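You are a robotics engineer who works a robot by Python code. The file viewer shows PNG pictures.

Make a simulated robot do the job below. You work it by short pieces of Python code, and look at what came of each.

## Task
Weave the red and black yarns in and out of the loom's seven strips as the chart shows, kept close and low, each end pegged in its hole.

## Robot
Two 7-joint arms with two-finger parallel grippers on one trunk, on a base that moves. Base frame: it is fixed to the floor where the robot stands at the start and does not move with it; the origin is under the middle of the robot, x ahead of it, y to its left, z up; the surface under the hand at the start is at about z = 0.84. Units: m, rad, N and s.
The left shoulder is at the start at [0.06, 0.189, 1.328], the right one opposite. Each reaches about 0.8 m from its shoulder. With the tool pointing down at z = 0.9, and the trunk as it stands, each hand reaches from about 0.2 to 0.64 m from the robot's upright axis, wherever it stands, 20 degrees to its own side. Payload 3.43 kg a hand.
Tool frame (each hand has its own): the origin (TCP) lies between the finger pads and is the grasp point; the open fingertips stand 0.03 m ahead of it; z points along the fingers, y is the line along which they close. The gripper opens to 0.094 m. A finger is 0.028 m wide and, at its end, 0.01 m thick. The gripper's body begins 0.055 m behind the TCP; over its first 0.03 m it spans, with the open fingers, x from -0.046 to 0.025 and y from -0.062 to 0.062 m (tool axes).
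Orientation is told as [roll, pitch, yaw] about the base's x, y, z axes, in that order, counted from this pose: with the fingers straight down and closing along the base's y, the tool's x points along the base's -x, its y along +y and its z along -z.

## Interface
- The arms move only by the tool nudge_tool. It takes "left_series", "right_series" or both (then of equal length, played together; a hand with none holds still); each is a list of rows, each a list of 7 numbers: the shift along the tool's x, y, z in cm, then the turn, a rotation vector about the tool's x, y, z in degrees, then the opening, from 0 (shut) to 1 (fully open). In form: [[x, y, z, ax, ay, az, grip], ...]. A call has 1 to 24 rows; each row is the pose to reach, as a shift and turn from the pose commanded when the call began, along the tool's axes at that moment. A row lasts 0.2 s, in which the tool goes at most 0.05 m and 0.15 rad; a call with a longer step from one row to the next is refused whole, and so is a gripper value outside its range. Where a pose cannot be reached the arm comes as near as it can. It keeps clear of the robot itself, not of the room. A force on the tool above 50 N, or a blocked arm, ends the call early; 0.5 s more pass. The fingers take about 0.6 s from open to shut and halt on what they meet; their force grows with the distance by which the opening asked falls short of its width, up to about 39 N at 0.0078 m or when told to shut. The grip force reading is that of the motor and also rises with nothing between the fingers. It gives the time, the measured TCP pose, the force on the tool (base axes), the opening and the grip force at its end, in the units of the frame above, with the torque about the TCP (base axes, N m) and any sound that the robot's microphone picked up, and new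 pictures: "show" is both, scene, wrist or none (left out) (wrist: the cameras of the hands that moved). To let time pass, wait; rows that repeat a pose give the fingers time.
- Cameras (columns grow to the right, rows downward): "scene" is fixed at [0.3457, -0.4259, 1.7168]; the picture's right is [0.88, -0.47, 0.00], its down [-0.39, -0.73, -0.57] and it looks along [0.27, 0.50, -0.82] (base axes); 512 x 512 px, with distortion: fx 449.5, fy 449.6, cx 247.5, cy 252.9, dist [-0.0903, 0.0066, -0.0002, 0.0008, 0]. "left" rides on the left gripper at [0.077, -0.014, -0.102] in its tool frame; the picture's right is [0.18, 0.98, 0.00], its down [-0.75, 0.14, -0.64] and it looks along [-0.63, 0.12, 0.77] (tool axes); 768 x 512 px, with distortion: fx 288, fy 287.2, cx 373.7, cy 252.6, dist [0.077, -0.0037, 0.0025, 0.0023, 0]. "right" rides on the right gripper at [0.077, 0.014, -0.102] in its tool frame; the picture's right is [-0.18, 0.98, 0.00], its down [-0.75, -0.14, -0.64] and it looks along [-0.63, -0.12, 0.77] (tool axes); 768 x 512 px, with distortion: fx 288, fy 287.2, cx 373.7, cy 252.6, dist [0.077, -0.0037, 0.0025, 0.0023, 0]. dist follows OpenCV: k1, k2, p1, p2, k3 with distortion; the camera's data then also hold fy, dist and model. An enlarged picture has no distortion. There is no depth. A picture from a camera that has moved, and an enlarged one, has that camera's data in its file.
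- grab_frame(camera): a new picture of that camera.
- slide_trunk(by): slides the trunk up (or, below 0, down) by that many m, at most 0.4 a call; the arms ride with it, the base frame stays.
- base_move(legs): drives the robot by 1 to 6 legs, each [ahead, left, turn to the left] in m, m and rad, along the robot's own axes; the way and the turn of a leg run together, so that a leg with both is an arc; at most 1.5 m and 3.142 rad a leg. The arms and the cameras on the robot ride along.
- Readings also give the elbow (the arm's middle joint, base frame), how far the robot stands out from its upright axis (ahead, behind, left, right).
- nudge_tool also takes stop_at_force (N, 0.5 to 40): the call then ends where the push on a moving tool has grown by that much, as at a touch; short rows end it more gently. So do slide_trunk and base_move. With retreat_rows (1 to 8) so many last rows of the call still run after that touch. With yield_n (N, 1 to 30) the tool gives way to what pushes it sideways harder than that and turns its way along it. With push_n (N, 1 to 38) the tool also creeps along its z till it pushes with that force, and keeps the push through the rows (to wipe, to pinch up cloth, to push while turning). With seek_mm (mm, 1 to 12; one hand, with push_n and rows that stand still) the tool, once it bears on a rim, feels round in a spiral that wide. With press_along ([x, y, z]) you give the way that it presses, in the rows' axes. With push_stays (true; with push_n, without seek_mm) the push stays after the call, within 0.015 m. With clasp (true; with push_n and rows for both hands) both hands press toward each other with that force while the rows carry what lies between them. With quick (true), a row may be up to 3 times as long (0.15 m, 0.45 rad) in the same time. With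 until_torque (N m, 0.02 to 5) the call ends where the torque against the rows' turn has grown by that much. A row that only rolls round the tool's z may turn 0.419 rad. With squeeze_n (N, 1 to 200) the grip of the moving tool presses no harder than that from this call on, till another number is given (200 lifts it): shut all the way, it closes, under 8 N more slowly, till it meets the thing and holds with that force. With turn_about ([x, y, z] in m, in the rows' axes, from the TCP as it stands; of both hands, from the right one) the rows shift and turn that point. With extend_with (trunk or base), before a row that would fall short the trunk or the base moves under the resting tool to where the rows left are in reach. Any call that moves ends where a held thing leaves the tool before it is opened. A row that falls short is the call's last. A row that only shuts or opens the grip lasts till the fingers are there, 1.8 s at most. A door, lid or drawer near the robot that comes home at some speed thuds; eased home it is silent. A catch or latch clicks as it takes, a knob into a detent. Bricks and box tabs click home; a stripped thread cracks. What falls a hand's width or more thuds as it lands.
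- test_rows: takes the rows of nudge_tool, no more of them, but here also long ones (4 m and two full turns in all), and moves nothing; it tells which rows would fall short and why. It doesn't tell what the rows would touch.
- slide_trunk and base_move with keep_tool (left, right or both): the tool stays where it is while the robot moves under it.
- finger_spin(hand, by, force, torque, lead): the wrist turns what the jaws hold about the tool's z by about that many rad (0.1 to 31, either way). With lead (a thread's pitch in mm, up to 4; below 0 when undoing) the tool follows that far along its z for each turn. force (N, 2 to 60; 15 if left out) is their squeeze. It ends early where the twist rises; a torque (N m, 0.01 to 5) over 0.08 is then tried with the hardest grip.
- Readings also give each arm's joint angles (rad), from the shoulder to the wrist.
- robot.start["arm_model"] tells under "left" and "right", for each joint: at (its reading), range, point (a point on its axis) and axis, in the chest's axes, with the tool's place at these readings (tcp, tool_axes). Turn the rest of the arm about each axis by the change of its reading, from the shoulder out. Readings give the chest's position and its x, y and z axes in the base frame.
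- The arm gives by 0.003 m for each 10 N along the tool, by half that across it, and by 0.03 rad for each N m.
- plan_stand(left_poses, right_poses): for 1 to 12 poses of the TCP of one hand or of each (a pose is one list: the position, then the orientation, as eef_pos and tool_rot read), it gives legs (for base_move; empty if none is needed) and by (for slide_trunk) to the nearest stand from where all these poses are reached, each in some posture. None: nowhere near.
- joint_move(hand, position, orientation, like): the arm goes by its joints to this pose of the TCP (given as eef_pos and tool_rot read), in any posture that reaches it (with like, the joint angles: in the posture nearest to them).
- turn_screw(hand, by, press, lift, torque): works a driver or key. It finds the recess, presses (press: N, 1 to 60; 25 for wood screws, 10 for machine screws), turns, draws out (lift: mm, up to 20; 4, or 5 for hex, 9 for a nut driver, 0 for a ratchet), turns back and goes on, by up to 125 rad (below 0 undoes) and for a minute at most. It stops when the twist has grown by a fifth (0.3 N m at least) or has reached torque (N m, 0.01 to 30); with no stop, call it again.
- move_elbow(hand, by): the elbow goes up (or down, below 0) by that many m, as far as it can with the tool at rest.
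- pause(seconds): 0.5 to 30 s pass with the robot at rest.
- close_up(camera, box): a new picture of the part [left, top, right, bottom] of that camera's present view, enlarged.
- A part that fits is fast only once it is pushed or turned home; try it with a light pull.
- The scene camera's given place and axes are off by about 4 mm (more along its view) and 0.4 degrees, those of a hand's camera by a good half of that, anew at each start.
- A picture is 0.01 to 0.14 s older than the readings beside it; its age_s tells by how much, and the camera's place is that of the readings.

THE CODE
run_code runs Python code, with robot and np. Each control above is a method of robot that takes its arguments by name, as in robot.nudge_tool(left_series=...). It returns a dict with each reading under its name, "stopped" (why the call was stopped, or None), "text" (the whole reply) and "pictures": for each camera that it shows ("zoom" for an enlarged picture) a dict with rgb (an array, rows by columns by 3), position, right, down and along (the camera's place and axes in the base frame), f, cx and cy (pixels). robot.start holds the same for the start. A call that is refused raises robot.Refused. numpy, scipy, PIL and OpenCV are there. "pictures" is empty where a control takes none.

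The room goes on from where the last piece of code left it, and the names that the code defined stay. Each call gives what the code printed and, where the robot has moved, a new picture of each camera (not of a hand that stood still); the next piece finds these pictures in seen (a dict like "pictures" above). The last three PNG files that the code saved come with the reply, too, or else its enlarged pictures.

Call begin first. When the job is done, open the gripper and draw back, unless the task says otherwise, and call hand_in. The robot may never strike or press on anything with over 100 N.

Request:
begin()

```text
The code runs in /workdir/runs/start0.
time: 0.0
left_eef_pos: [0.3187, 0.4362, 1.1886]
left_tool_rot: [0.0, 0.001, -0.001]
left_force: [-0.2, 0.0, -0.7]
left_ft_torque: [0.03, 0.03, -0.03]
left_grip_width: 0.0938
left_gripper_force: 0.1
left_joint angles: [0.763, 0.38, 0.161, 1.974, -0.002, 0.627, -0.761]
left_elbow: [0.1838, 0.305, 1.5933]
right_eef_pos: [0.3283, -0.1204, 1.1026]
right_tool_rot: [-0.001, 0.001, -0.001]
right_force: [1.0, 0.1, 0.7]
right_ft_torque: [0.0, 0.01, -0.01]
right_grip_width: 0.0941
right_gripper_force: 0.1
right_joint angles: [-0.246, 0.368, 0.391, 2.197, 0.0, 0.185, 0.246]
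right_elbow: [0.2451, -0.1434, 1.5695]
trunk travel left (down, up): [-0.9, 0.09]
robot x, y, heading: [-0.0003, 0.0015, -0.003]
stands out: [0.375, 0.23, 0.499, 0.267]
chest position: [0.0016, 0.0014, 1.3276]
chest axes: [[1.0, 0.0, -0.0012], [0.0, 1.0, -0.0009], [0.0012, 0.0009, 1.0]]
at 0 s; pictures: scene, right, left
```

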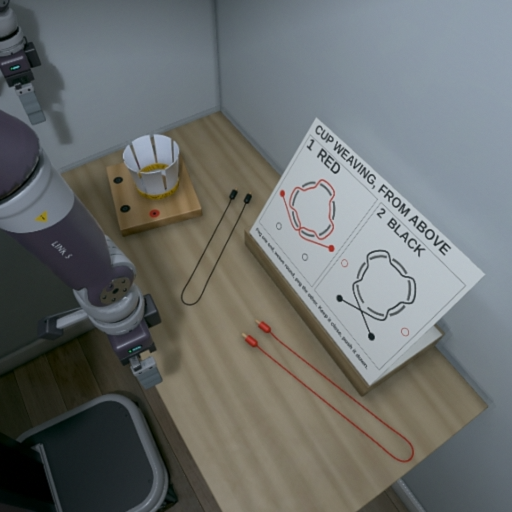

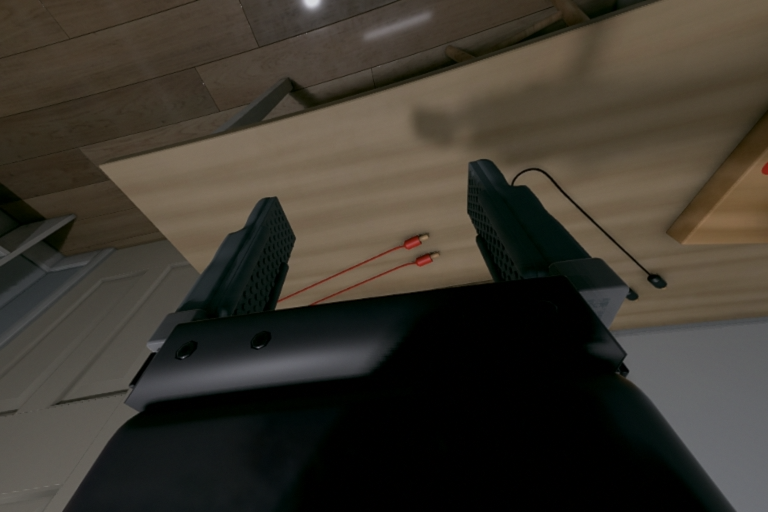

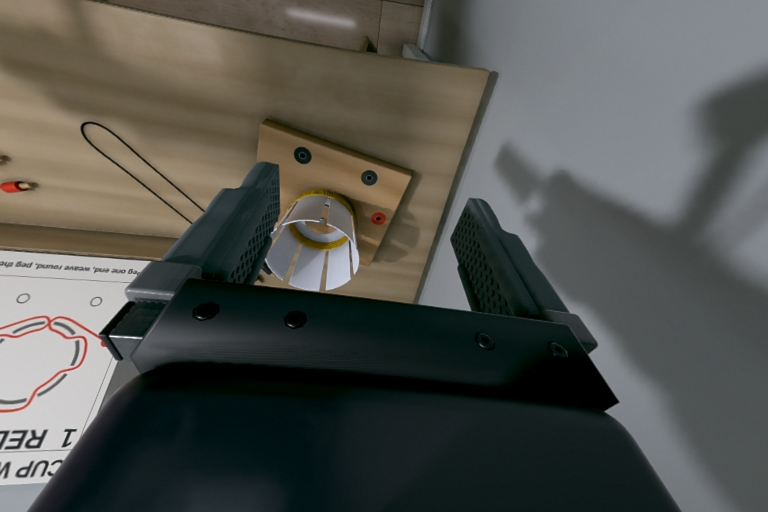

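```python
import cv2, time
from PIL import Image
def save(name,p): Image.fromarray(p['rgb'] if isinstance(p,dict) else p).save(name)
print(robot.start.keys())
print({k:(v if k!='rgb' else v.shape) for k,v in robot.start['pictures']['scene'].items()})
print(robot.start['arm_model'])
a=robot.close_up(camera='scene',box=[245,140,375,270]); save('a.png',a['pictures']['zoom'])
b=robot.close_up(camera='scene',box=[320,225,450,355]); save('b.png',b['pictures']['zoom'])
c=robot.close_up(camera='scene',box=[95,120,215,240]); save('c.png',c['pictures']['zoom'])
print(c['text'])
print({k:(v if k!='rgb' else v.shape) for k,v in c['pictures']['zoom'].items()})
```

```text
dict_keys(['stopped', 'text', 'time', 'left_eef_pos', 'left_tool_rot', 'left_force', 'left_ft_torque', 'left_grip_width', 'left_gripper_force', 'left_joint angles', 'left_elbow', 'right_eef_pos', 'right_tool_rot', 'right_force', 'right_ft_torque', 'right_grip_width', 'right_gripper_force', 'right_joint angles', 'right_elbow', 'trunk travel left (down, up)', 'robot x, y, heading', 'stands out', 'chest position', 'chest axes', 'pictures', 'arm_model'])
{'position': array([ 0.3457, -0.4259,  1.7168]), 'right': array([ 0.8826, -0.4702,  0.    ]), 'down': array([-0.3879, -0.7281, -0.5651]), 'along': array([ 0.2657,  0.4987, -0.825 ]), 'f': 449.5, 'cx': 247.5, 'cy': 252.9, 'fy': 449.6, 'dist': array([-0.0903,  0.0066, -0.0002,  0.0008,  0.    ]), 'model': 'radial', 'age_s': 0.111, 'rgb': (512, 512, 3)}
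{'left': {'at': [0.76236, 0.38031, 0.16057, 1.97362, -0.00105, 0.62622, -0.76131], 'range': [[-2.25147, 2.25147], [-0.31416, 2.70526], [-0.45379, 1.65806], [0.03491, 2.56563], [-2.86234, 2.86234], [-2.00713, 0.95993], [-3.00197, 3.00197]], 'point': [[0.0586, 0.1877, -0.0994], [0.0585, 0.1876, 0.0006], [0.1009, 0.2281, 0.1482], [0.1814, 0.305, 0.2666], [0.2385, 0.3595, 0.217], [0.3167, 0.4342, 0.0682], [0.3168, 0.4344, -0.0018]], 'axis': [[-0.0012, -0.0009, 1.0], [-0.6907, 0.7232, -0.0001], [-0.6907, 0.7232, -0.0001], [-0.6907, 0.7232, -0.0001], [-0.4254, -0.4061, 0.8088], [-0.69, 0.7238, 0.0005], [-0.0014, -0.002, 1.0]], 'slides': [False, False, False, False, False, False, False], 'tcp': [0.317, 0.4347, -0.1368], 'tool_axes': [[-1.0, -0.0002, -0.0014], [-0.0002, 1.0, 0.002], [0.0014, 0.002, -1.0]]}, 'right': {'at': [-0.24574, 0.36774, 0.39026, 2.19772, -0.00035, 0.1857, 0.24609], 'range': [[-2.25147, 2.25147], [-0.31416, 2.70526], [-0.45379, 1.65806], [0.03491, 2.56563], [-2.86234, 2.86234], [-2.00713, 0.95993], [-3.00197, 3.00197]], 'point': [[0.0586, -0.19, -0.0997], [0.0585, -0.1901, 0.0003], [0.1137, -0.1763, 0.1485], [0.2438, -0.1437, 0.2401], [0.2925, -0.1315, 0.1616], [0.3257, -0.123, -0.0192], [0.3258, -0.123, -0.0892]], 'axis': [[0.0012, 0.0009, -1.0], [-0.2433, 0.97, 0.0006], [-0.2433, 0.97, 0.0006], [-0.2433, 0.97, 0.0006], [0.1804, 0.0459, -0.9825], [-0.2436, 0.9699, 0.0006], [0.0013, 0.0009, -1.0]], 'slides': [False, False, False, False, False, False, False], 'tcp': [0.326, -0.1228, -0.2242], 'tool_axes': [[-1.0, -0.0001, -0.0013], [-0.0001, 1.0, 0.0009], [0.0013, 0.0009, -1.0]]}}
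4.16 times; it has an f, cx and cy of its own
{'position': array([ 0.3457, -0.4259,  1.7168]), 'right': array([ 0.8826, -0.4702,  0.    ]), 'down': array([-0.3879, -0.7281, -0.5651]), 'along': array([ 0.2657,  0.4987, -0.825 ]), 'f': 1871.1, 'cx': 647.3, 'cy': 564.5, 'age_s': 0.111, 'rgb': (512, 512, 3)}
at 0 s; pictures: a.png, b.png, c.png
```

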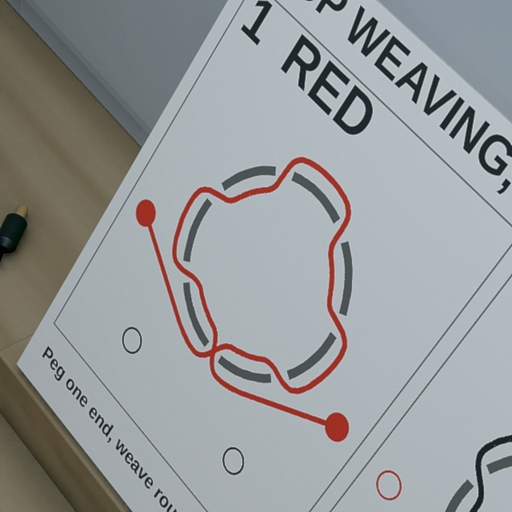

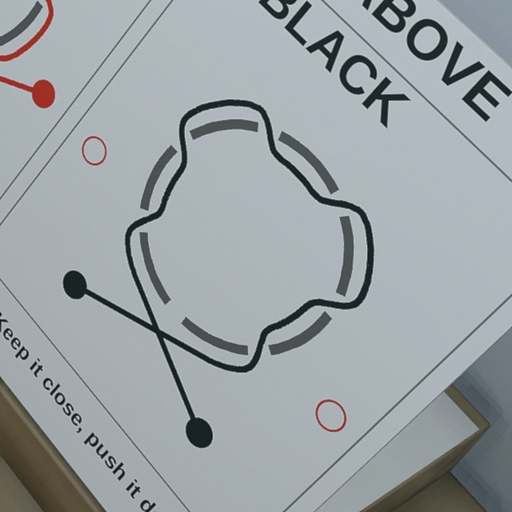

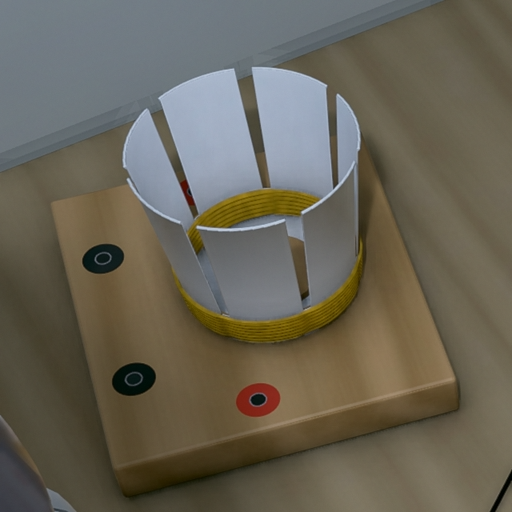

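```python
a=robot.close_up(camera='scene',box=[235,105,495,395]); p=a['pictures']['zoom']; save('a.png',p); print(p['rgb'].shape)
b=robot.close_up(camera='scene',box=[210,175,270,235]); save('b.png',b['pictures']['zoom'])
c=robot.close_up(camera='scene',box=[225,305,285,365]); save('c.png',c['pictures']['zoom'])
```

```text
(512, 512, 3)
at 0 s; pictures: a.png, b.png, c.png
```

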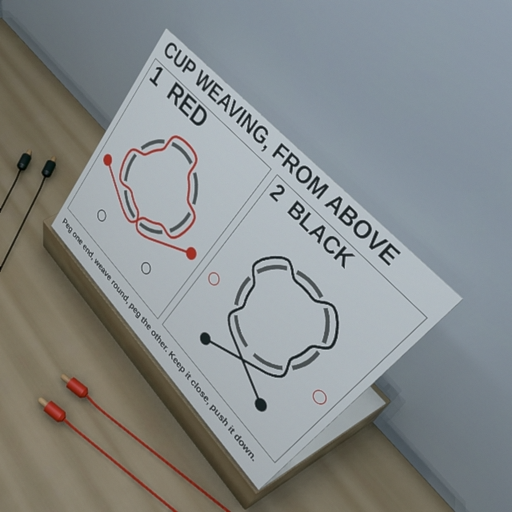

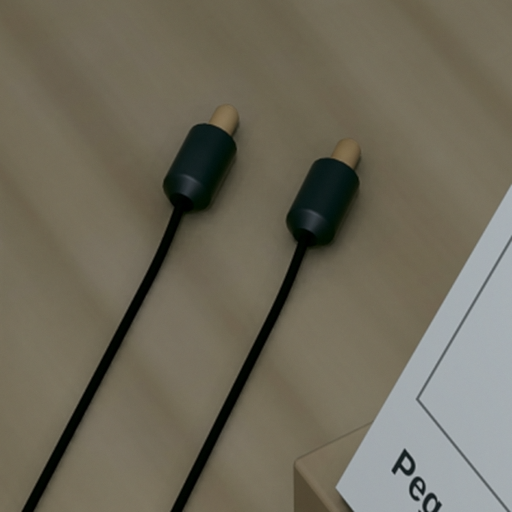

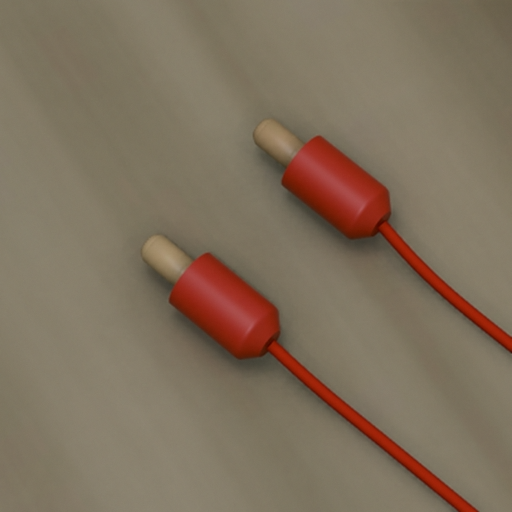

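```python
a=robot.close_up(camera='scene',box=[245,215,385,385]); p=a['pictures']['zoom']; 
Image.fromarray(p['rgb']).resize((1000,1000),Image.LANCZOS).rotate(52,resample=Image.BICUBIC,expand=True).save('a.png')
b=robot.close_up(camera='left',box=[240,110,430,300]); save('b.png',b['pictures']['zoom'])
c=robot.close_up(camera='right',box=[390,215,460,285]); save('c.png',c['pictures']['zoom'])
```

```text
at 0 s; pictures: a.png, b.png, c.png
```

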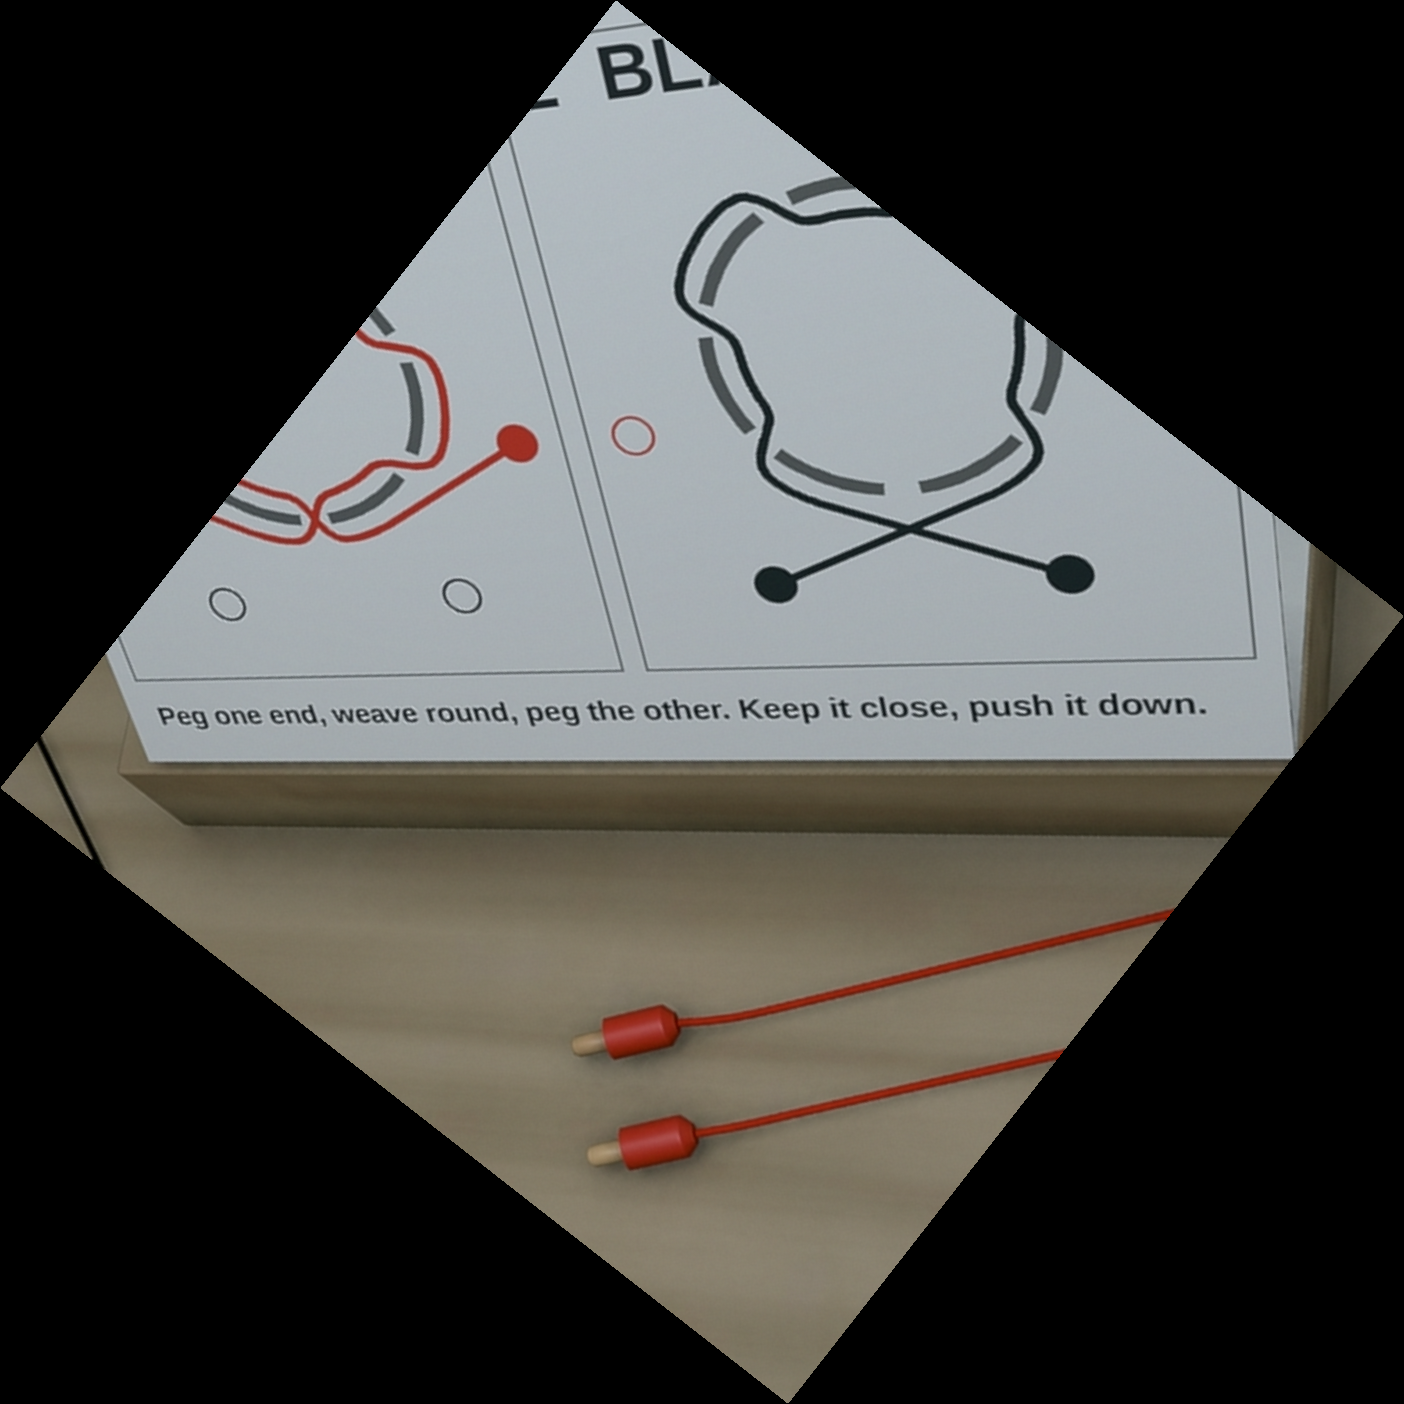

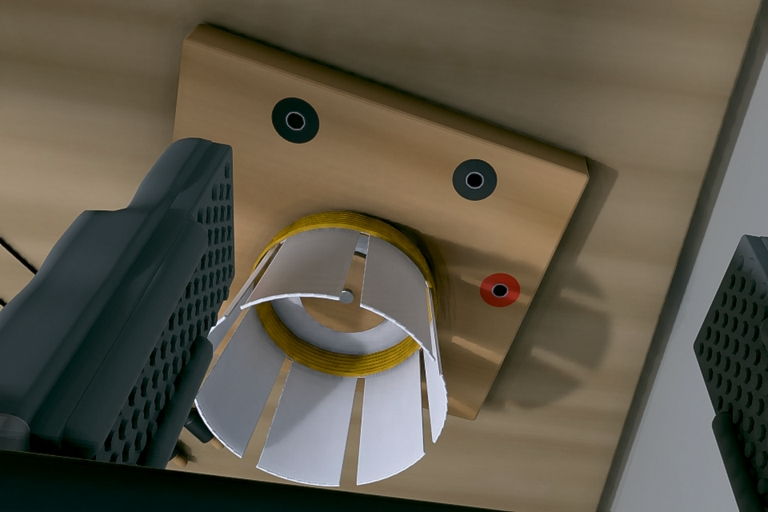

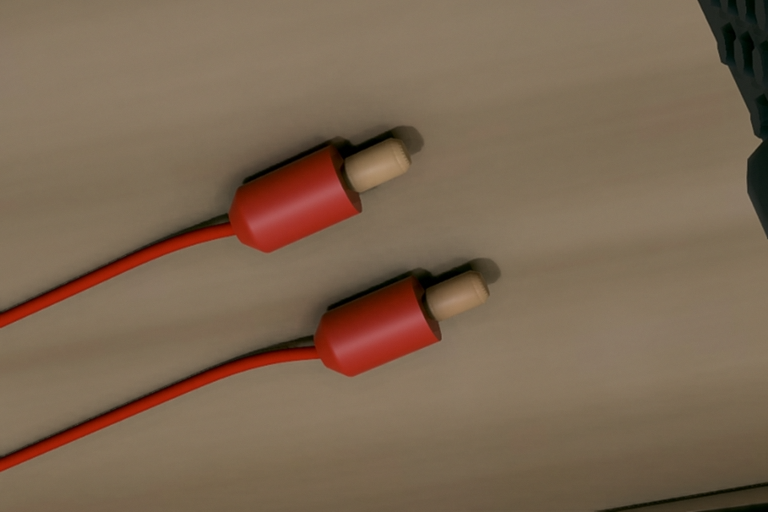

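```python
from scipy.spatial.transform import Rotation as Rot
np.set_printoptions(precision=4,suppress=True,linewidth=150)
def ray(p,u,v):
    fy=p.get('fy',p['f'])
    if p.get('dist') is not None:
        K=np.array([[p['f'],0,p['cx']],[0,fy,p['cy']],[0,0,1]])
        x,y=cv2.undistortPointsIter(np.array([[[u,v]]],float),K,np.array(p['dist'],float),None,None,(3,50,1e-9))[0,0] if hasattr(cv2,'undistortPointsIter') else cv2.undistortPoints(np.array([[[u,v]]],float),K,np.array(p['dist'],float))[0,0]
    else: x,y=(u-p['cx'])/p['f'],(v-p['cy'])/fy
    d=np.array(p['along'])+x*np.array(p['right'])+y*np.array(p['down'])
    return np.array(p['position'],float),d/np.linalg.norm(d)
def onz(p,u,v,z):
    o,d=ray(p,u,v); return o+d*(z-o[2])/d[2]
def proj(p,P):
    P=np.atleast_2d(P)-p['position']
    c=np.stack([P@p['right'],P@p['down'],P@p['along']],1)
    x,y=c[:,0]/c[:,2],c[:,1]/c[:,2]
    if p.get('dist') is not None:
        k1,k2,p1,p2,k3=p['dist']; r2=x*x+y*y; f=1+k1*r2+k2*r2**2+k3*r2**3
        x,y=x*f+2*p1*x*y+p2*(r2+2*x*x), y*f+p1*(r2+2*y*y)+2*p2*x*y
    return np.stack([p['f']*x+p['cx'],p.get('fy',p['f'])*y+p['cy']],1)
def tri(*obs):
    A=np.zeros((3,3));b=np.zeros(3);rs=[ray(*o) for o in obs]
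    for o,d in rs:
        M=np.eye(3)-np.outer(d,d);A+=M;b+=M@o
    X=np.linalg.solve(A,b)
    return X,np.array([np.linalg.norm(np.cross(X-o,d)) for o,d in rs])
S0=robot.start['pictures']['scene'];L0=robot.start['pictures']['left'];R0=robot.start['pictures']['right']
sz=robot.close_up(camera='scene',box=[95,120,215,240])['pictures']['zoom']
lz=b['pictures']['zoom']
print('blackL',tri((sz,103,258),(lz,474.5,180)))
print('blackR',tri((sz,134,379),(lz,295.5,120.5)))
print('redL',tri((sz,192,192),(lz,499.5,290)))
print('corner',tri((sz,51,202),(lz,589,174)), tri((sz,113,466),(lz,183,41)))
print('table corner',tri((S0,63,175),(L0,489,69)))
for n,uv in dict(corner=(220,110),c2=(487,407),c3=(63,175),e=(230,511),chartL=(245,242),chartR=(365,396)).items(): print(n,onz(S0,*uv,0.84))
red=[(258,346),(300,380),(350,420),(390,454),(403,461),(411,457),(412,448),(405,438),(370,411),(320,373),(270,332)]
blk=[(231,199),(222,219),(200,259),(184,288),(182,298),(188,304),(197,301),(205,288),(222,253),(240,219),(246,204)]
for y in (red,blk):
    P=np.array([onz(S0,*q,0.842) for q in y]); print(P, np.linalg.norm(np.diff(P,axis=0),axis=1).sum())
rz=c['pictures']['zoom']; sz2=robot.close_up(camera='scene',box=[225,305,285,365])['pictures']['zoom']
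print(tri((sz2,147,243),(rz,409,156)),tri((sz2,272,344),(rz,231,228)))
print(tri((sz2,257,128),(rz,487,286)),tri((sz2,382,225),(rz,316,351)))
```

```text
blackL (array([0.4342, 0.4505, 0.8703]), array([0.0054, 0.0054]))
blackR (array([0.4188, 0.3487, 0.8691]), array([0.0051, 0.0051]))
redL (array([0.5027, 0.4781, 0.8725]), array([0.0061, 0.0061]))
corner (array([0.4204, 0.5147, 0.8678]), array([0.0046, 0.0046])) (array([0.3869, 0.2912, 0.8702]), array([0.0052, 0.0052]))
table corner (array([0.2915, 0.591 , 0.8188]), array([0.0109, 0.0109]))
corner [0.8028 0.6113 0.84  ]
c2 [ 0.8717 -0.4434  0.84  ]
c3 [0.3031 0.5704 0.84  ]
e [ 0.3457 -0.3608  0.84  ]
chartL [0.6377 0.135  0.84  ]
chartR [ 0.6715 -0.3053  0.84  ]
[[ 0.5366 -0.1137  0.842 ]
 [ 0.5755 -0.2168  0.842 ]
 [ 0.6183 -0.3297  0.842 ]
 [ 0.6479 -0.4174  0.842 ]
 [ 0.6614 -0.4393  0.842 ]
 [ 0.6788 -0.4411  0.842 ]
 [ 0.6905 -0.4293  0.842 ]
 [ 0.6903 -0.4083  0.842 ]
 [ 0.6621 -0.3343  0.842 ]
 [ 0.6184 -0.2236  0.842 ]
 [ 0.5742 -0.098   0.842 ]] 0.7356707977759567
[[0.669  0.2713 0.842 ]
 [0.6195 0.223  0.842 ]
 [0.5212 0.1399 0.842 ]
 [0.4567 0.0857 0.842 ]
 [0.4425 0.0643 0.842 ]
 [0.4483 0.0444 0.842 ]
 [0.4689 0.0419 0.842 ]
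 [0.4985 0.0635 0.842 ]
 [0.5742 0.1309 0.842 ]
 [0.659  0.2019 0.842 ]
 [0.6951 0.2382 0.842 ]] 0.6490370122368623
(array([ 0.5187, -0.0777,  0.8587]), array([0.0028, 0.0028])) (array([ 0.5332, -0.115 ,  0.8564]), array([0.002, 0.002]))
(array([ 0.5569, -0.0634,  0.8588]), array([0.0026, 0.0026])) (array([ 0.5718, -0.1005,  0.8563]), array([0.0019, 0.0019]))
at 0 s; pictures: 011_zoom.png, 012_zoom.png
```

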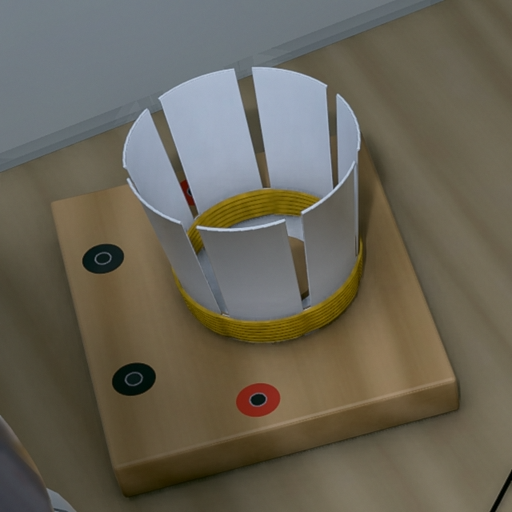

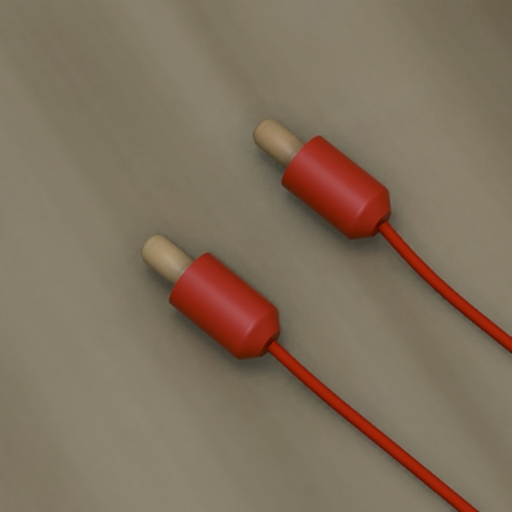

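```python
RD=np.diag([-1.,1,-1])
def rpy2R(r): return Rot.from_euler('xyz',r).as_matrix()@RD
def R2rpy(R): return Rot.from_matrix(R@RD.T).as_euler('xyz')
def Rz(a): return Rot.from_euler('z',a,degrees=True).as_matrix()
def Ry(a): return Rot.from_euler('y',a,degrees=True).as_matrix()
def Rx(a): return Rot.from_euler('x',a,degrees=True).as_matrix()
ST={'r':robot.start}
GR={'left':1.0,'right':1.0}
def upd(r):
    if 'left_eef_pos' in r or 'right_eef_pos' in r:
        d=dict(ST['r']); d.update(r); ST['r']=d
    return r
def pose(h): r=ST['r']; return np.array(r[h+'_eef_pos'],float),rpy2R(r[h+'_tool_rot'])
def force(h): return np.array(ST['r'][h+'_force'])
def interp(p0,R0,wps,step=0.03,astep=0.12):
    out=[];p,R=p0,R0
    for (q,Q) in wps:
        q=np.array(p if q is None else q,float); Q=R if Q is None else Q
        rv=Rot.from_matrix(R.T@Q).as_rotvec()
        n=max(1,int(np.ceil(max(np.linalg.norm(q-p)/step,np.linalg.norm(rv)/astep)-1e-9)))
        for i in range(1,n+1): out.append((p+(q-p)*i/n,R@Rot.from_rotvec(rv*i/n).as_matrix()))
        p,R=q,Q
    return out
def mkrows(h,poses,g=None):
    p0,R0=pose(h); g=GR[h] if g is None else g
    return [[*map(float,R0.T@(p-p0)*100),*map(float,Rot.from_matrix(R0.T@R).as_rotvec(degrees=True)),float(g)] for p,R in poses]
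def go(h,wps,step=0.03,astep=0.12,g=None,verbose=True,chunk=24,**kw):
    if g is not None: GR[h]=g
    ps=interp(*pose(h),wps,step,astep); r=None
    i=0
    while i<len(ps):
        # keep each call's total turn under ~2.5 rad
        seg=ps[i:i+chunk]; R0=pose(h)[1]; n=len(seg)
        for j,(p,R) in enumerate(seg):
            if Rot.from_matrix(R0.T@R).magnitude()>1.6: n=max(1,j);break
        seg=seg[:n]; i+=n
        r=upd(robot.nudge_tool(**{h+'_series':mkrows(h,seg)},**kw))
        e=np.linalg.norm(pose(h)[0]-seg[-1][0])
        if r['stopped'] or e>0.012:
            print('STOP',r['stopped'],'err',round(e,4)); 
            if verbose and not r['stopped']: print(r['text'])
            r['fail']=True
            break
    if verbose: st(h)
    return r
def st(h):
    r=ST['r']; print(h,'t',r['time'],'p',np.array(r[h+'_eef_pos']),'rpy',np.degrees(r[h+'_tool_rot']).round(1),'F',r[h+'_force'],'w',r[h+'_grip_width'],'gf',r[h+'_gripper_force'],'q',r[h+'_joint angles'],'el',r[h+'_elbow'])
def grip(h,g,**kw):
    GR[h]=g; r=upd(robot.nudge_tool(**{h+'_series':[[0,0,0,0,0,0,float(g)]]},**kw)); st(h); return r
def test(h,wps):
    r=robot.test_rows(**{h+'_series':mkrows(h,wps)}); print(r['text']); return r
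def snap(c): return robot.grab_frame(camera=c)['pictures'][c]
def zoom(c,box): return robot.close_up(camera=c,box=[int(round(x)) for x in box])['pictures']['zoom']
def zoomat(c,P,half,p=None):
    p=p or snap(c); u,v=proj(p,P)[0]; H,W=p['rgb'].shape[:2]
    hw=half*W/H
    u=np.clip(u,hw,W-hw); v=np.clip(v,half,H-half)
    return zoom(c,[u-hw,v-half,u+hw,v+half])
V={}
r=go('left',[([0.50,0.39,1.17],RD)])
print(r['text'])
V['l1']=snap('left'); V['l1z']=zoomat('left',[0.49,0.39,0.9],110); save('a.png',V['l1z'])
```

```text
left t 2.6 p [0.4995 0.3904 1.171 ] rpy [ 0.   0.1 -0.1] F [0.2, -0.1, 0.3] w 0.0938 gf 0.1 q [0.429, 0.773, 0.051, 1.44, 0.0, 0.878, -0.428] el [0.2867, 0.2932, 1.5261]
time: 2.6
left_eef_pos: [0.4995, 0.3904, 1.171]
left_tool_rot: [0.0, 0.001, -0.001]
left_force: [0.2, -0.1, 0.3]
left_ft_torque: [0.02, -0.01, -0.02]
left_grip_width: 0.0938
left_gripper_force: 0.1
left_joint angles: [0.429, 0.773, 0.051, 1.44, 0.0, 0.878, -0.428]
left_elbow: [0.2867, 0.2932, 1.5261]
right_eef_pos: [0.3279, -0.1207, 1.1025]
right_tool_rot: [-0.001, 0.001, -0.001]
right_force: [-0.2, 0.5, -0.2]
right_ft_torque: [0.0, 0.01, -0.01]
right_grip_width: 0.0941
right_gripper_force: 0.0
right_joint angles: [-0.246, 0.367, 0.391, 2.201, -0.005, 0.185, 0.251]
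right_elbow: [0.2421, -0.1421, 1.5678]
left joints allow a turn about the tool's z of: [2.443, -3.316]
trunk travel left (down, up): [-0.9, 0.09]
robot x, y, heading: [-0.0003, 0.0015, -0.003]
stands out: [0.552, 0.23, 0.452, 0.267]
chest position: [0.0016, 0.0005, 1.3276]
chest axes: [[1.0, 0.0, -0.0017], [0.0, 1.0, -0.0008], [0.0017, 0.0008, 1.0]]
at 3 s; pictures: scene, left, a.png
```

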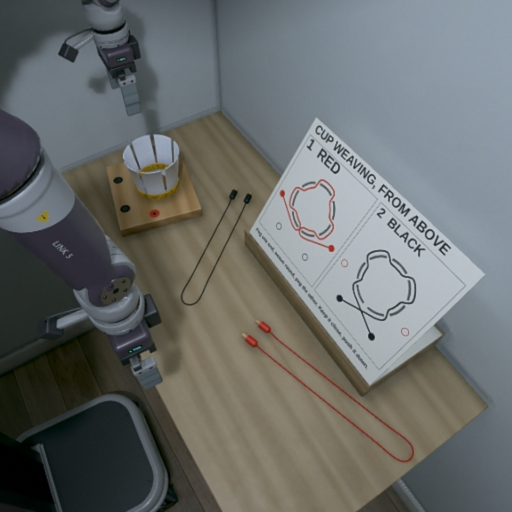

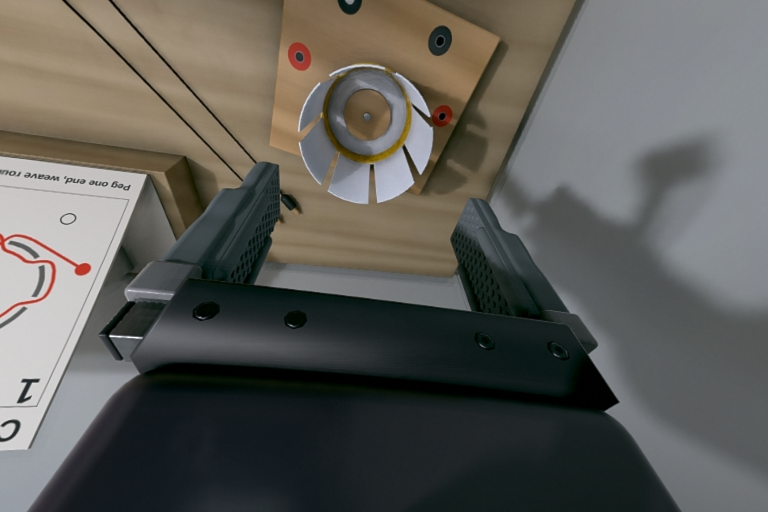

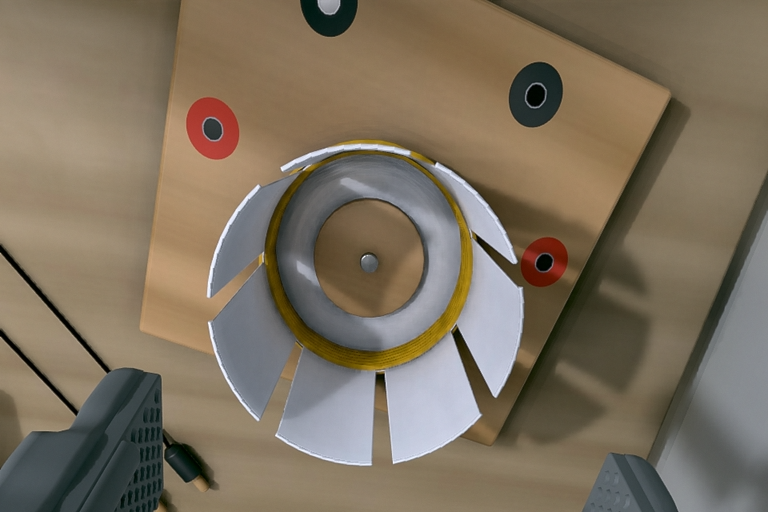

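```python
C0=np.array([0.49,0.39,0.9])
def view(name,p,R,half=125):
    go('left',[(p,R)])
    V[name]=snap('left'); V[name+'z']=zoomat('left',C0+[-0.01,0,0],half,V[name]); V[name+'pose']=pose('left')
view('l2',[0.50,0.39,1.14],Ry(22)@RD); save('a.png',V['l2z'])
view('l3',[0.47,0.42,1.13],Rz(-70)@Ry(10)@RD); save('b.png',V['l3z'])
view('l4',[0.47,0.33,1.13],Rz(70)@Ry(10)@RD); save('c.png',V['l4z'])
```

```text
STOP None err 0.0236
time: 3.4
left_eef_pos: [0.499, 0.3892, 1.1636]
left_tool_rot: [0.004, 0.077, 0.0]
left_force: [0.0, -0.8, 0.3]
left_ft_torque: [0.0, 0.01, -0.02]
left_grip_width: 0.0938
left_gripper_force: 0.1
left_joint angles: [0.414, 0.833, 0.035, 1.374, -0.04, 0.967, -0.389]
left_elbow: [0.298, 0.2961, 1.5111]
left hand out of reach, approached as far as the arm can: row 2 (row 2: joint 6 at its end (1 is at the shoulder); short by 0.009 m and 0.122 rad)
right_eef_pos: [0.3281, -0.1206, 1.1026]
right_tool_rot: [-0.001, 0.001, -0.001]
right_force: [-1.2, 0.1, -0.9]
right_ft_torque: [0.02, 0.01, 0.02]
right_grip_width: 0.0941
right_gripper_force: 0.0
right_joint angles: [-0.246, 0.365, 0.391, 2.201, -0.005, 0.183, 0.251]
right_elbow: [0.2421, -0.1421, 1.5678]
left joints allow a turn about the tool's z of: [2.618, -3.316]
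trunk travel left (down, up): [-0.9, 0.09]
robot x, y, heading: [-0.0003, 0.0015, -0.003]
stands out: [0.566, 0.23, 0.452, 0.267]
chest position: [0.0019, 0.0005, 1.3276]
chest axes: [[1.0, 0.0, -0.0019], [0.0, 1.0, -0.0009], [0.0019, 0.0009, 1.0]]
left t 3.4 p [0.499  0.3892 1.1636] rpy [0.2 4.4 0. ] F [0.0, -0.8, 0.3] w 0.0938 gf 0.1 q [0.414, 0.833, 0.035, 1.374, -0.04, 0.967, -0.389] el [0.298, 0.2961, 1.5111]
left t 6.1 p [0.47   0.4202 1.1286] rpy [  0.1  10.2 -69.9] F [0.6, 0.6, -1.5] w 0.0938 gf 0.2 q [0.438, 0.778, 0.127, 1.508, -0.265, 0.726, -1.459] el [0.2945, 0.2981, 1.5111]
left t 11.3 p [0.4684 0.3277 1.1311] rpy [ 0.  10.2 70.4] F [-0.3, 0.8, 0.1] w 0.0938 gf 0.1 q [0.391, 0.719, 0.185, 1.532, 0.178, 0.829, 0.707] el [0.2916, 0.2818, 1.5158]
at 11 s; pictures: scene, left, a.png, b.png, c.png
```

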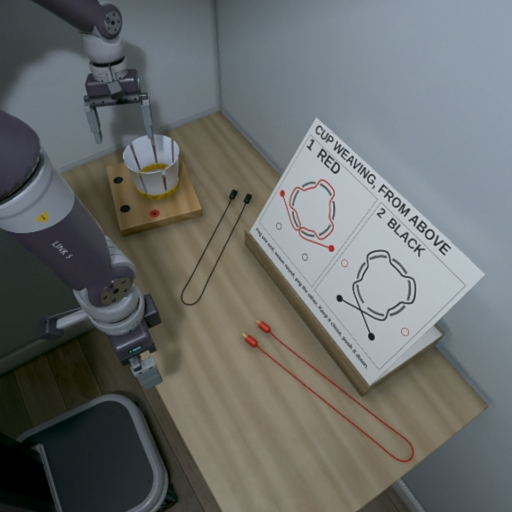

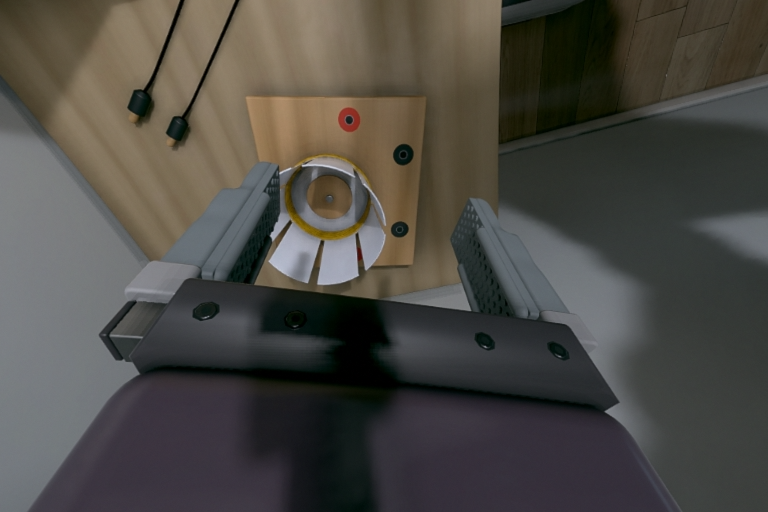

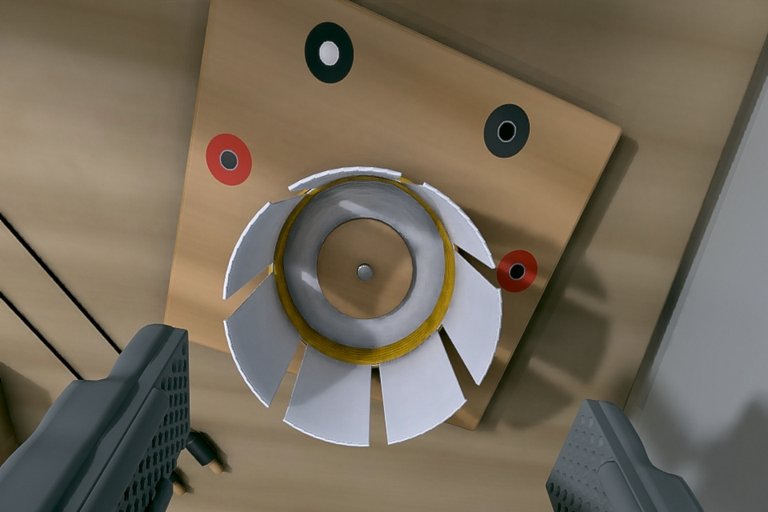

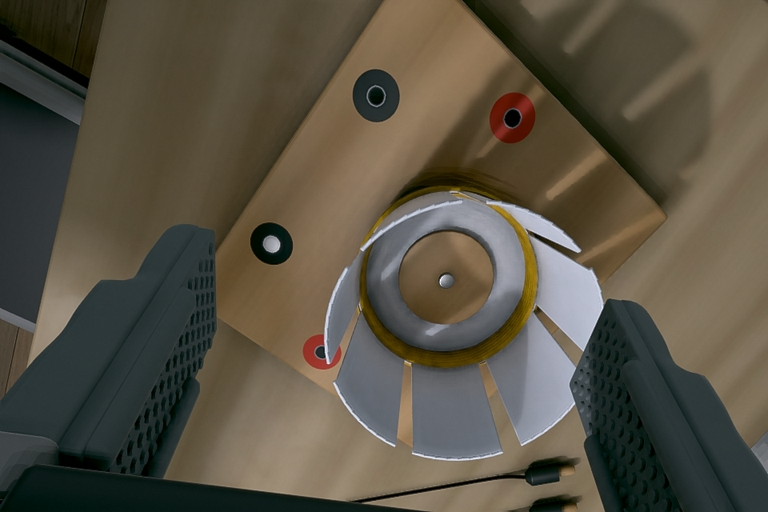

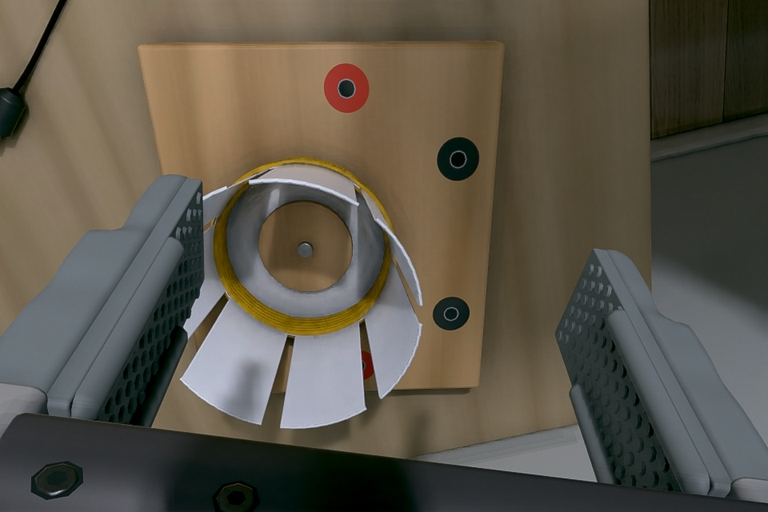

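```python
from scipy.optimize import least_squares
def gs(d): 
    return d
OB=[]
def add(p,cam,d):
    for k,v in d.items(): OB.append((p,cam,k,np.array(v,float)))
add(lz,'left',dict(BL=(474.5,180),BR=(295.5,120.5),RL=(499.5,290),sc=(346.5,297)))
add(V['l1z'],'left',dict(BL=(536,95),RL=(544.5,262),RR=(212.5,129),sc=(369.5,263),b0=(410,152),a0=(437,163),a1=(282,169),b1=(258,186),a2=(208,297),b2=(208,323),a3=(258,420),b3=(276,435),a4=(371,464),b4=(393,462),a5=(481,415),b5=(496,396),a6=(522,288),b6=(515,263)))
add(V['l2z'],'left',dict(BR=(329,53),BL=(507,131),RR=(229,160),RL=(517,271),sc=(365,271.5),b0=(401,174),a0=(424,184),a1=(290,188),b1=(269,203),a2=(224,299),b2=(224,321),a3=(269,407),b3=(284,421),a4=(369,445),b4=(388,443),a5=(466,401),b5=(478,385),a6=(501,289),b6=(494,267)))
add(V['l3z'],'left',dict(BL=(376,96),RL=(512.5,118),BR=(271.5,243.5),sc=(447,281),b0=(348,268),a0=(362,250),a1=(329,363),b1=(334,382),a2=(395,446),b2=(412,454),a3=(502,453),b3=(521,445),a5=(593,268),b5=(580,251),a6=(488,203),b6=(462,202)))
add(V['l4z'],'left',dict(RR=(346.5,88),BR=(458,159),BL=(451,313.5),sc=(305.5,249.5),b0=(421,304),a0=(421,324),a1=(376,221),b1=(358,204),a2=(250,181),b2=(227,187),a6=(367,409),b6=(381,398),a5=(262,424),b5=(281,427),b4=(181,379)))
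add(sz,'scene',dict(BL=(103,258),BR=(134,379),RR=(258,399.5),b0=(128,180),a0=(124,168),a1=(181,223),b1=(197,227),a2=(286,221),b2=(302,212),a3=(354,163),b3=(359,150),a4=(337,94),b4=(327,86),a5=(252,68),b5=(235,69),a6=(159,97),b6=(148,110)))
CAL={'left':np.zeros(6),'right':np.zeros(6),'scene':np.zeros(6)}
def corr(p,c):
    A=np.stack([p['right'],p['down'],p['along']],1)
    A2=A@Rot.from_rotvec(c[3:]).as_matrix()
    q=dict(p); q['position']=np.array(p['position'])+A@c[:3]; q['right'],q['down'],q['along']=A2.T; return q
def BA(OB,cams):
    names=sorted({o[2] for o in OB})
    X0=np.array([tri(*[(o[0],*o[3]) for o in OB if o[2]==n])[0] for n in names])
    sig={'left':[.0025]*3+[.004]*3,'right':[.0025]*3+[.004]*3,'scene':[.004,.004,.008]+[.007]*3}
    def res(x):
        cs={c:x[6*i:6*i+6] for i,c in enumerate(cams)}; X=x[6*len(cams):].reshape(-1,3); out=[]
        for p,c,n,uv in OB: out+=list((proj(corr(p,cs[c]),X[names.index(n)])[0]-uv)/1.5)
        for c in cams: out+=list(cs[c]/np.array(sig[c]))
        return np.array(out)
    s=least_squares(res,np.r_[np.zeros(6*len(cams)),X0.ravel()],x_scale=0.001,loss='soft_l1')
    r=res(s.x)[:2*len(OB)].reshape(-1,2)*1.5
    print('rms px',np.sqrt((r**2).mean()),'max',np.abs(r).max())
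    return {c:s.x[6*i:6*i+6] for i,c in enumerate(cams)},dict(zip(names,s.x[6*len(cams):].reshape(-1,3))),r
cs,PT,rr=BA(OB,['left','scene']); print(cs)
for k,v in PT.items(): print(k,v)
for o,e in zip(OB,rr):
    if np.abs(e).max()>2.5: print(o[1],o[2],o[3],e)
```

```text
rms px 0.8953685142296108 max 2.673055654516304
{'left': array([-0.0002, -0.0022,  0.003 , -0.0012,  0.0062, -0.007 ]), 'scene': array([ 0.005 , -0.0005, -0.0035,  0.0046,  0.0059, -0.0054])}
BL [0.4409 0.4545 0.8636]
BR [0.4257 0.351  0.8636]
RL [0.5117 0.4843 0.8653]
RR [0.4851 0.3015 0.8638]
a0 [0.4632 0.4038 0.9723]
a1 [0.4762 0.3477 0.9726]
a2 [0.5284 0.3217 0.9727]
a3 [0.5801 0.3469 0.9733]
a4 [0.5929 0.4032 0.9742]
a5 [0.5579 0.4495 0.9725]
a6 [0.4994 0.4491 0.974 ]
b0 [0.4617 0.3934 0.9721]
b1 [0.4832 0.3394 0.9731]
b2 [0.5385 0.3225 0.9742]
b3 [0.5866 0.3557 0.9728]
b4 [0.5906 0.4137 0.973 ]
b5 [0.5478 0.4529 0.9728]
b6 [0.4906 0.4436 0.9726]
sc [0.5284 0.3888 0.8747]
left a0 [437. 163.] [-2.6731  1.0527]
at 11 s; pictures: none, as the robot has not moved
```

```python
CAL.update(cs)
def cp(p,cam): return corr(p,CAL[cam])
rim=np.array([PT[k] for k in PT if k[0] in 'ab'])
s=least_squares(lambda x:np.hypot(rim[:,0]-x[0],rim[:,1]-x[1])-x[2],[.53,.39,.06]); print(s.x,rim[:,2].mean())
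CC=s.x[:2]; RT=s.x[2]; ZT=rim[:,2].mean()
def pol(P): P=np.array(P); return np.hypot(*(P[:2]-CC)),np.degrees(np.arctan2(P[1]-CC[1],P[0]-CC[0]))%360,P[2]
for k in range(7):
    a,b_=PT['a%d'%k],PT['b%d'%k]; print(k,pol((a+b_)/2),np.linalg.norm(a-b_))
for k in ['RL','BL','BR','RR']: print(k,pol(PT[k]))
# slit bottoms / yellow top
l2=cp(V['l2z'],'left');l3=cp(V['l3z'],'left');l4=cp(V['l4z'],'left');ls=cp(lz,'left');ss=cp(sz,'scene');s0=cp(S0,'scene');l0=cp(L0,'left')
for n,o in dict(G4=[(ls,360,377),(l2,375,366),(ss,0,0)][:2],G5=[(ss,267,188),(l4,290,336),(l2,443,328)],G3=[(ls,290,359),(l2,303,343),(l3,483,364)]).items():
    X,e=tri(*o); print(n,X,e,pol(X))
print('table corner',tri((s0,63,175),(l0,489,69)))
for n,uv in dict(corner=(220,110),c2=(487,407),c3=(63,175),e=(230,511),chartL=(245,242),chartR=(365,396)).items(): print(n,onz(s0,*uv,0.84))
l1=cp(V['l1'],'left')
print('corner',tri((s0,220,110),(l1,457,277)))
print('chart bl',tri((s0,250,233),(l1,147,173)))
print('base corners',tri((ss,51,202),(ls,589,174),(l2,621,127)),tri((ss,113,466),(ls,183,41),(l4,504,43)),tri((ss,457,378),(l4,138,45),(l2,165,320)))
print('base bottom',tri((ss,124,496),(ls,203,22)))
print('black pegs',tri((s0,236,190.5),(cp(V['l4'],'left'),132,121)),tri((s0,250.5,194.5),(cp(V['l4'],'left'),132,121)))
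```

```text
[0.5284 0.3888 0.0668] 0.9730217379489906
0 (np.float64(0.06665138798346418), np.float64(171.56125150491607), np.float64(0.9721917252164392)) 0.010570755756420957
1 (np.float64(0.06651289638227992), np.float64(222.94557988569372), np.float64(0.9728661719359584)) 0.010868583845197734
2 (np.float64(0.06692098157945749), np.float64(274.33286861666255), np.float64(0.9734591053618125)) 0.010289166281010923
3 (np.float64(0.06656798654835847), np.float64(325.69000454393256), np.float64(0.9730592826615743)) 0.010985529173163604
4 (np.float64(0.0663220448034871), np.float64(17.217007259733105), np.float64(0.9736263969357757)) 0.010811117913599066
5 (np.float64(0.0669942304150129), np.float64(68.6121545776401), np.float64(0.9726565275743748)) 0.010656052886716104
6 (np.float64(0.0665010922881055), np.float64(120.10798331762604), np.float64(0.973292955956999)) 0.01048876616677422
RL (np.float64(0.09692167566842953), np.float64(99.91063487778976), np.float64(0.865257980847094))
BL (np.float64(0.1094365861072884), np.float64(143.10047086959506), np.float64(0.8635878585745363))
BR (np.float64(0.10943815068030482), np.float64(200.24373906040364), np.float64(0.8636094556036831))
RR (np.float64(0.0974764977855959), np.float64(243.66187883849918), np.float64(0.8637938942872146))
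G4 [0.5822 0.4042 0.8881] [0.0002 0.0002] (np.float64(0.055992698218035174), np.float64(15.954729266626305), np.float64(0.8880675369473235))
G5 [0.5502 0.4422 0.8853] [0.0007 0.0007 0.0004] (np.float64(0.05761257120824585), np.float64(67.78510837834072), np.float64(0.8852630621219821))
G3 [0.5753 0.3573 0.8883] [0.0009 0.0009 0.0005] (np.float64(0.05652438873461323), np.float64(326.12099627473174), np.float64(0.888305706544778))
table corner (array([0.2964, 0.5918, 0.8168]), array([0.0167, 0.0167]))
corner [0.8175 0.6175 0.84  ]
c2 [ 0.8884 -0.4465  0.84  ]
c3 [0.3136 0.5704 0.84  ]
e [ 0.3575 -0.364   0.84  ]
chartL [0.6509 0.1357 0.84  ]
chartR [ 0.6855 -0.3075  0.84  ]
corner (array([0.8284, 0.6427, 0.8179]), array([0.0009, 0.0009]))
chart bl (array([0.6523, 0.116 , 0.8968]), array([0.0012, 0.0012]))
base corners (array([0.4271, 0.5187, 0.8611]), array([0.0009, 0.0008, 0.0009])) (array([0.394 , 0.2925, 0.8653]), array([0.0009, 0.0009, 0.0008])) (array([0.5933, 0.2626, 0.8615]), array([0.0035, 0.0023, 0.0056]))
base bottom (array([0.3934, 0.2947, 0.8341]), array([0.0002, 0.0002]))
black pegs (array([0.7008, 0.2671, 0.8833]), array([0.0101, 0.0101])) (array([0.7399, 0.2692, 0.8379]), array([0.0035, 0.0035]))
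at 11 s; pictures: none, as the robot has not moved
```

```python
l4f=cp(V['l4'],'left'); l3f=cp(V['l3'],'left')
print('baseboard floor',onz(l4f,505,143,0),onz(l4f,760,76,0))
print('baseboard top z=.08',onz(l4f,505,153,0.08),onz(l4f,760,86,0.08))
print('table edge',onz(l4f,500,10,.834),onz(l4f,498,150,.834))
print('table left edge',onz(l4f,385,298,.834),onz(l4f,458,285,.834), onz(l0,489,69,.834),onz(l0,416,300,.834),onz(l0,497,73,.834),onz(l0,423,302,.834))
print('l1',onz(l1,577,0,.834),onz(l1,487,198,.834),onz(l1,586,0,.834),onz(l1,493,198,.834),onz(l1,457,277,.834),onz(l1,265,263,.834))
save('a.png',zoom('scene',[60,30,180,150]))
save('b.png',zoom('scene',[35,260,185,410]))
save('c.png',V['l3'])
```

```text
baseboard floor [-0.0711  0.5648  0.    ] [-0.9011  0.5033  0.    ]
baseboard top z=.08 [-0.04    0.5829  0.08  ] [-0.8282  0.5191  0.08  ]
table edge [0.3076 0.2281 0.834 ] [0.2963 0.3728 0.834 ]
table left edge [0.4801 0.6001 0.834 ] [0.3499 0.5934 0.834 ] [0.2784 0.5825 0.834 ] [0.7402 0.623  0.834 ] [0.2807 0.5947 0.834 ] [0.7438 0.6413 0.834 ]
l1 [0.3852 0.5942 0.834 ] [0.6262 0.6111 0.834 ] [0.3838 0.6035 0.834 ] [0.6244 0.6208 0.834 ] [0.8129 0.6326 0.834 ] [0.8492 0.2378 0.834 ]
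at 11 s; pictures: a.png, b.png, c.png
```

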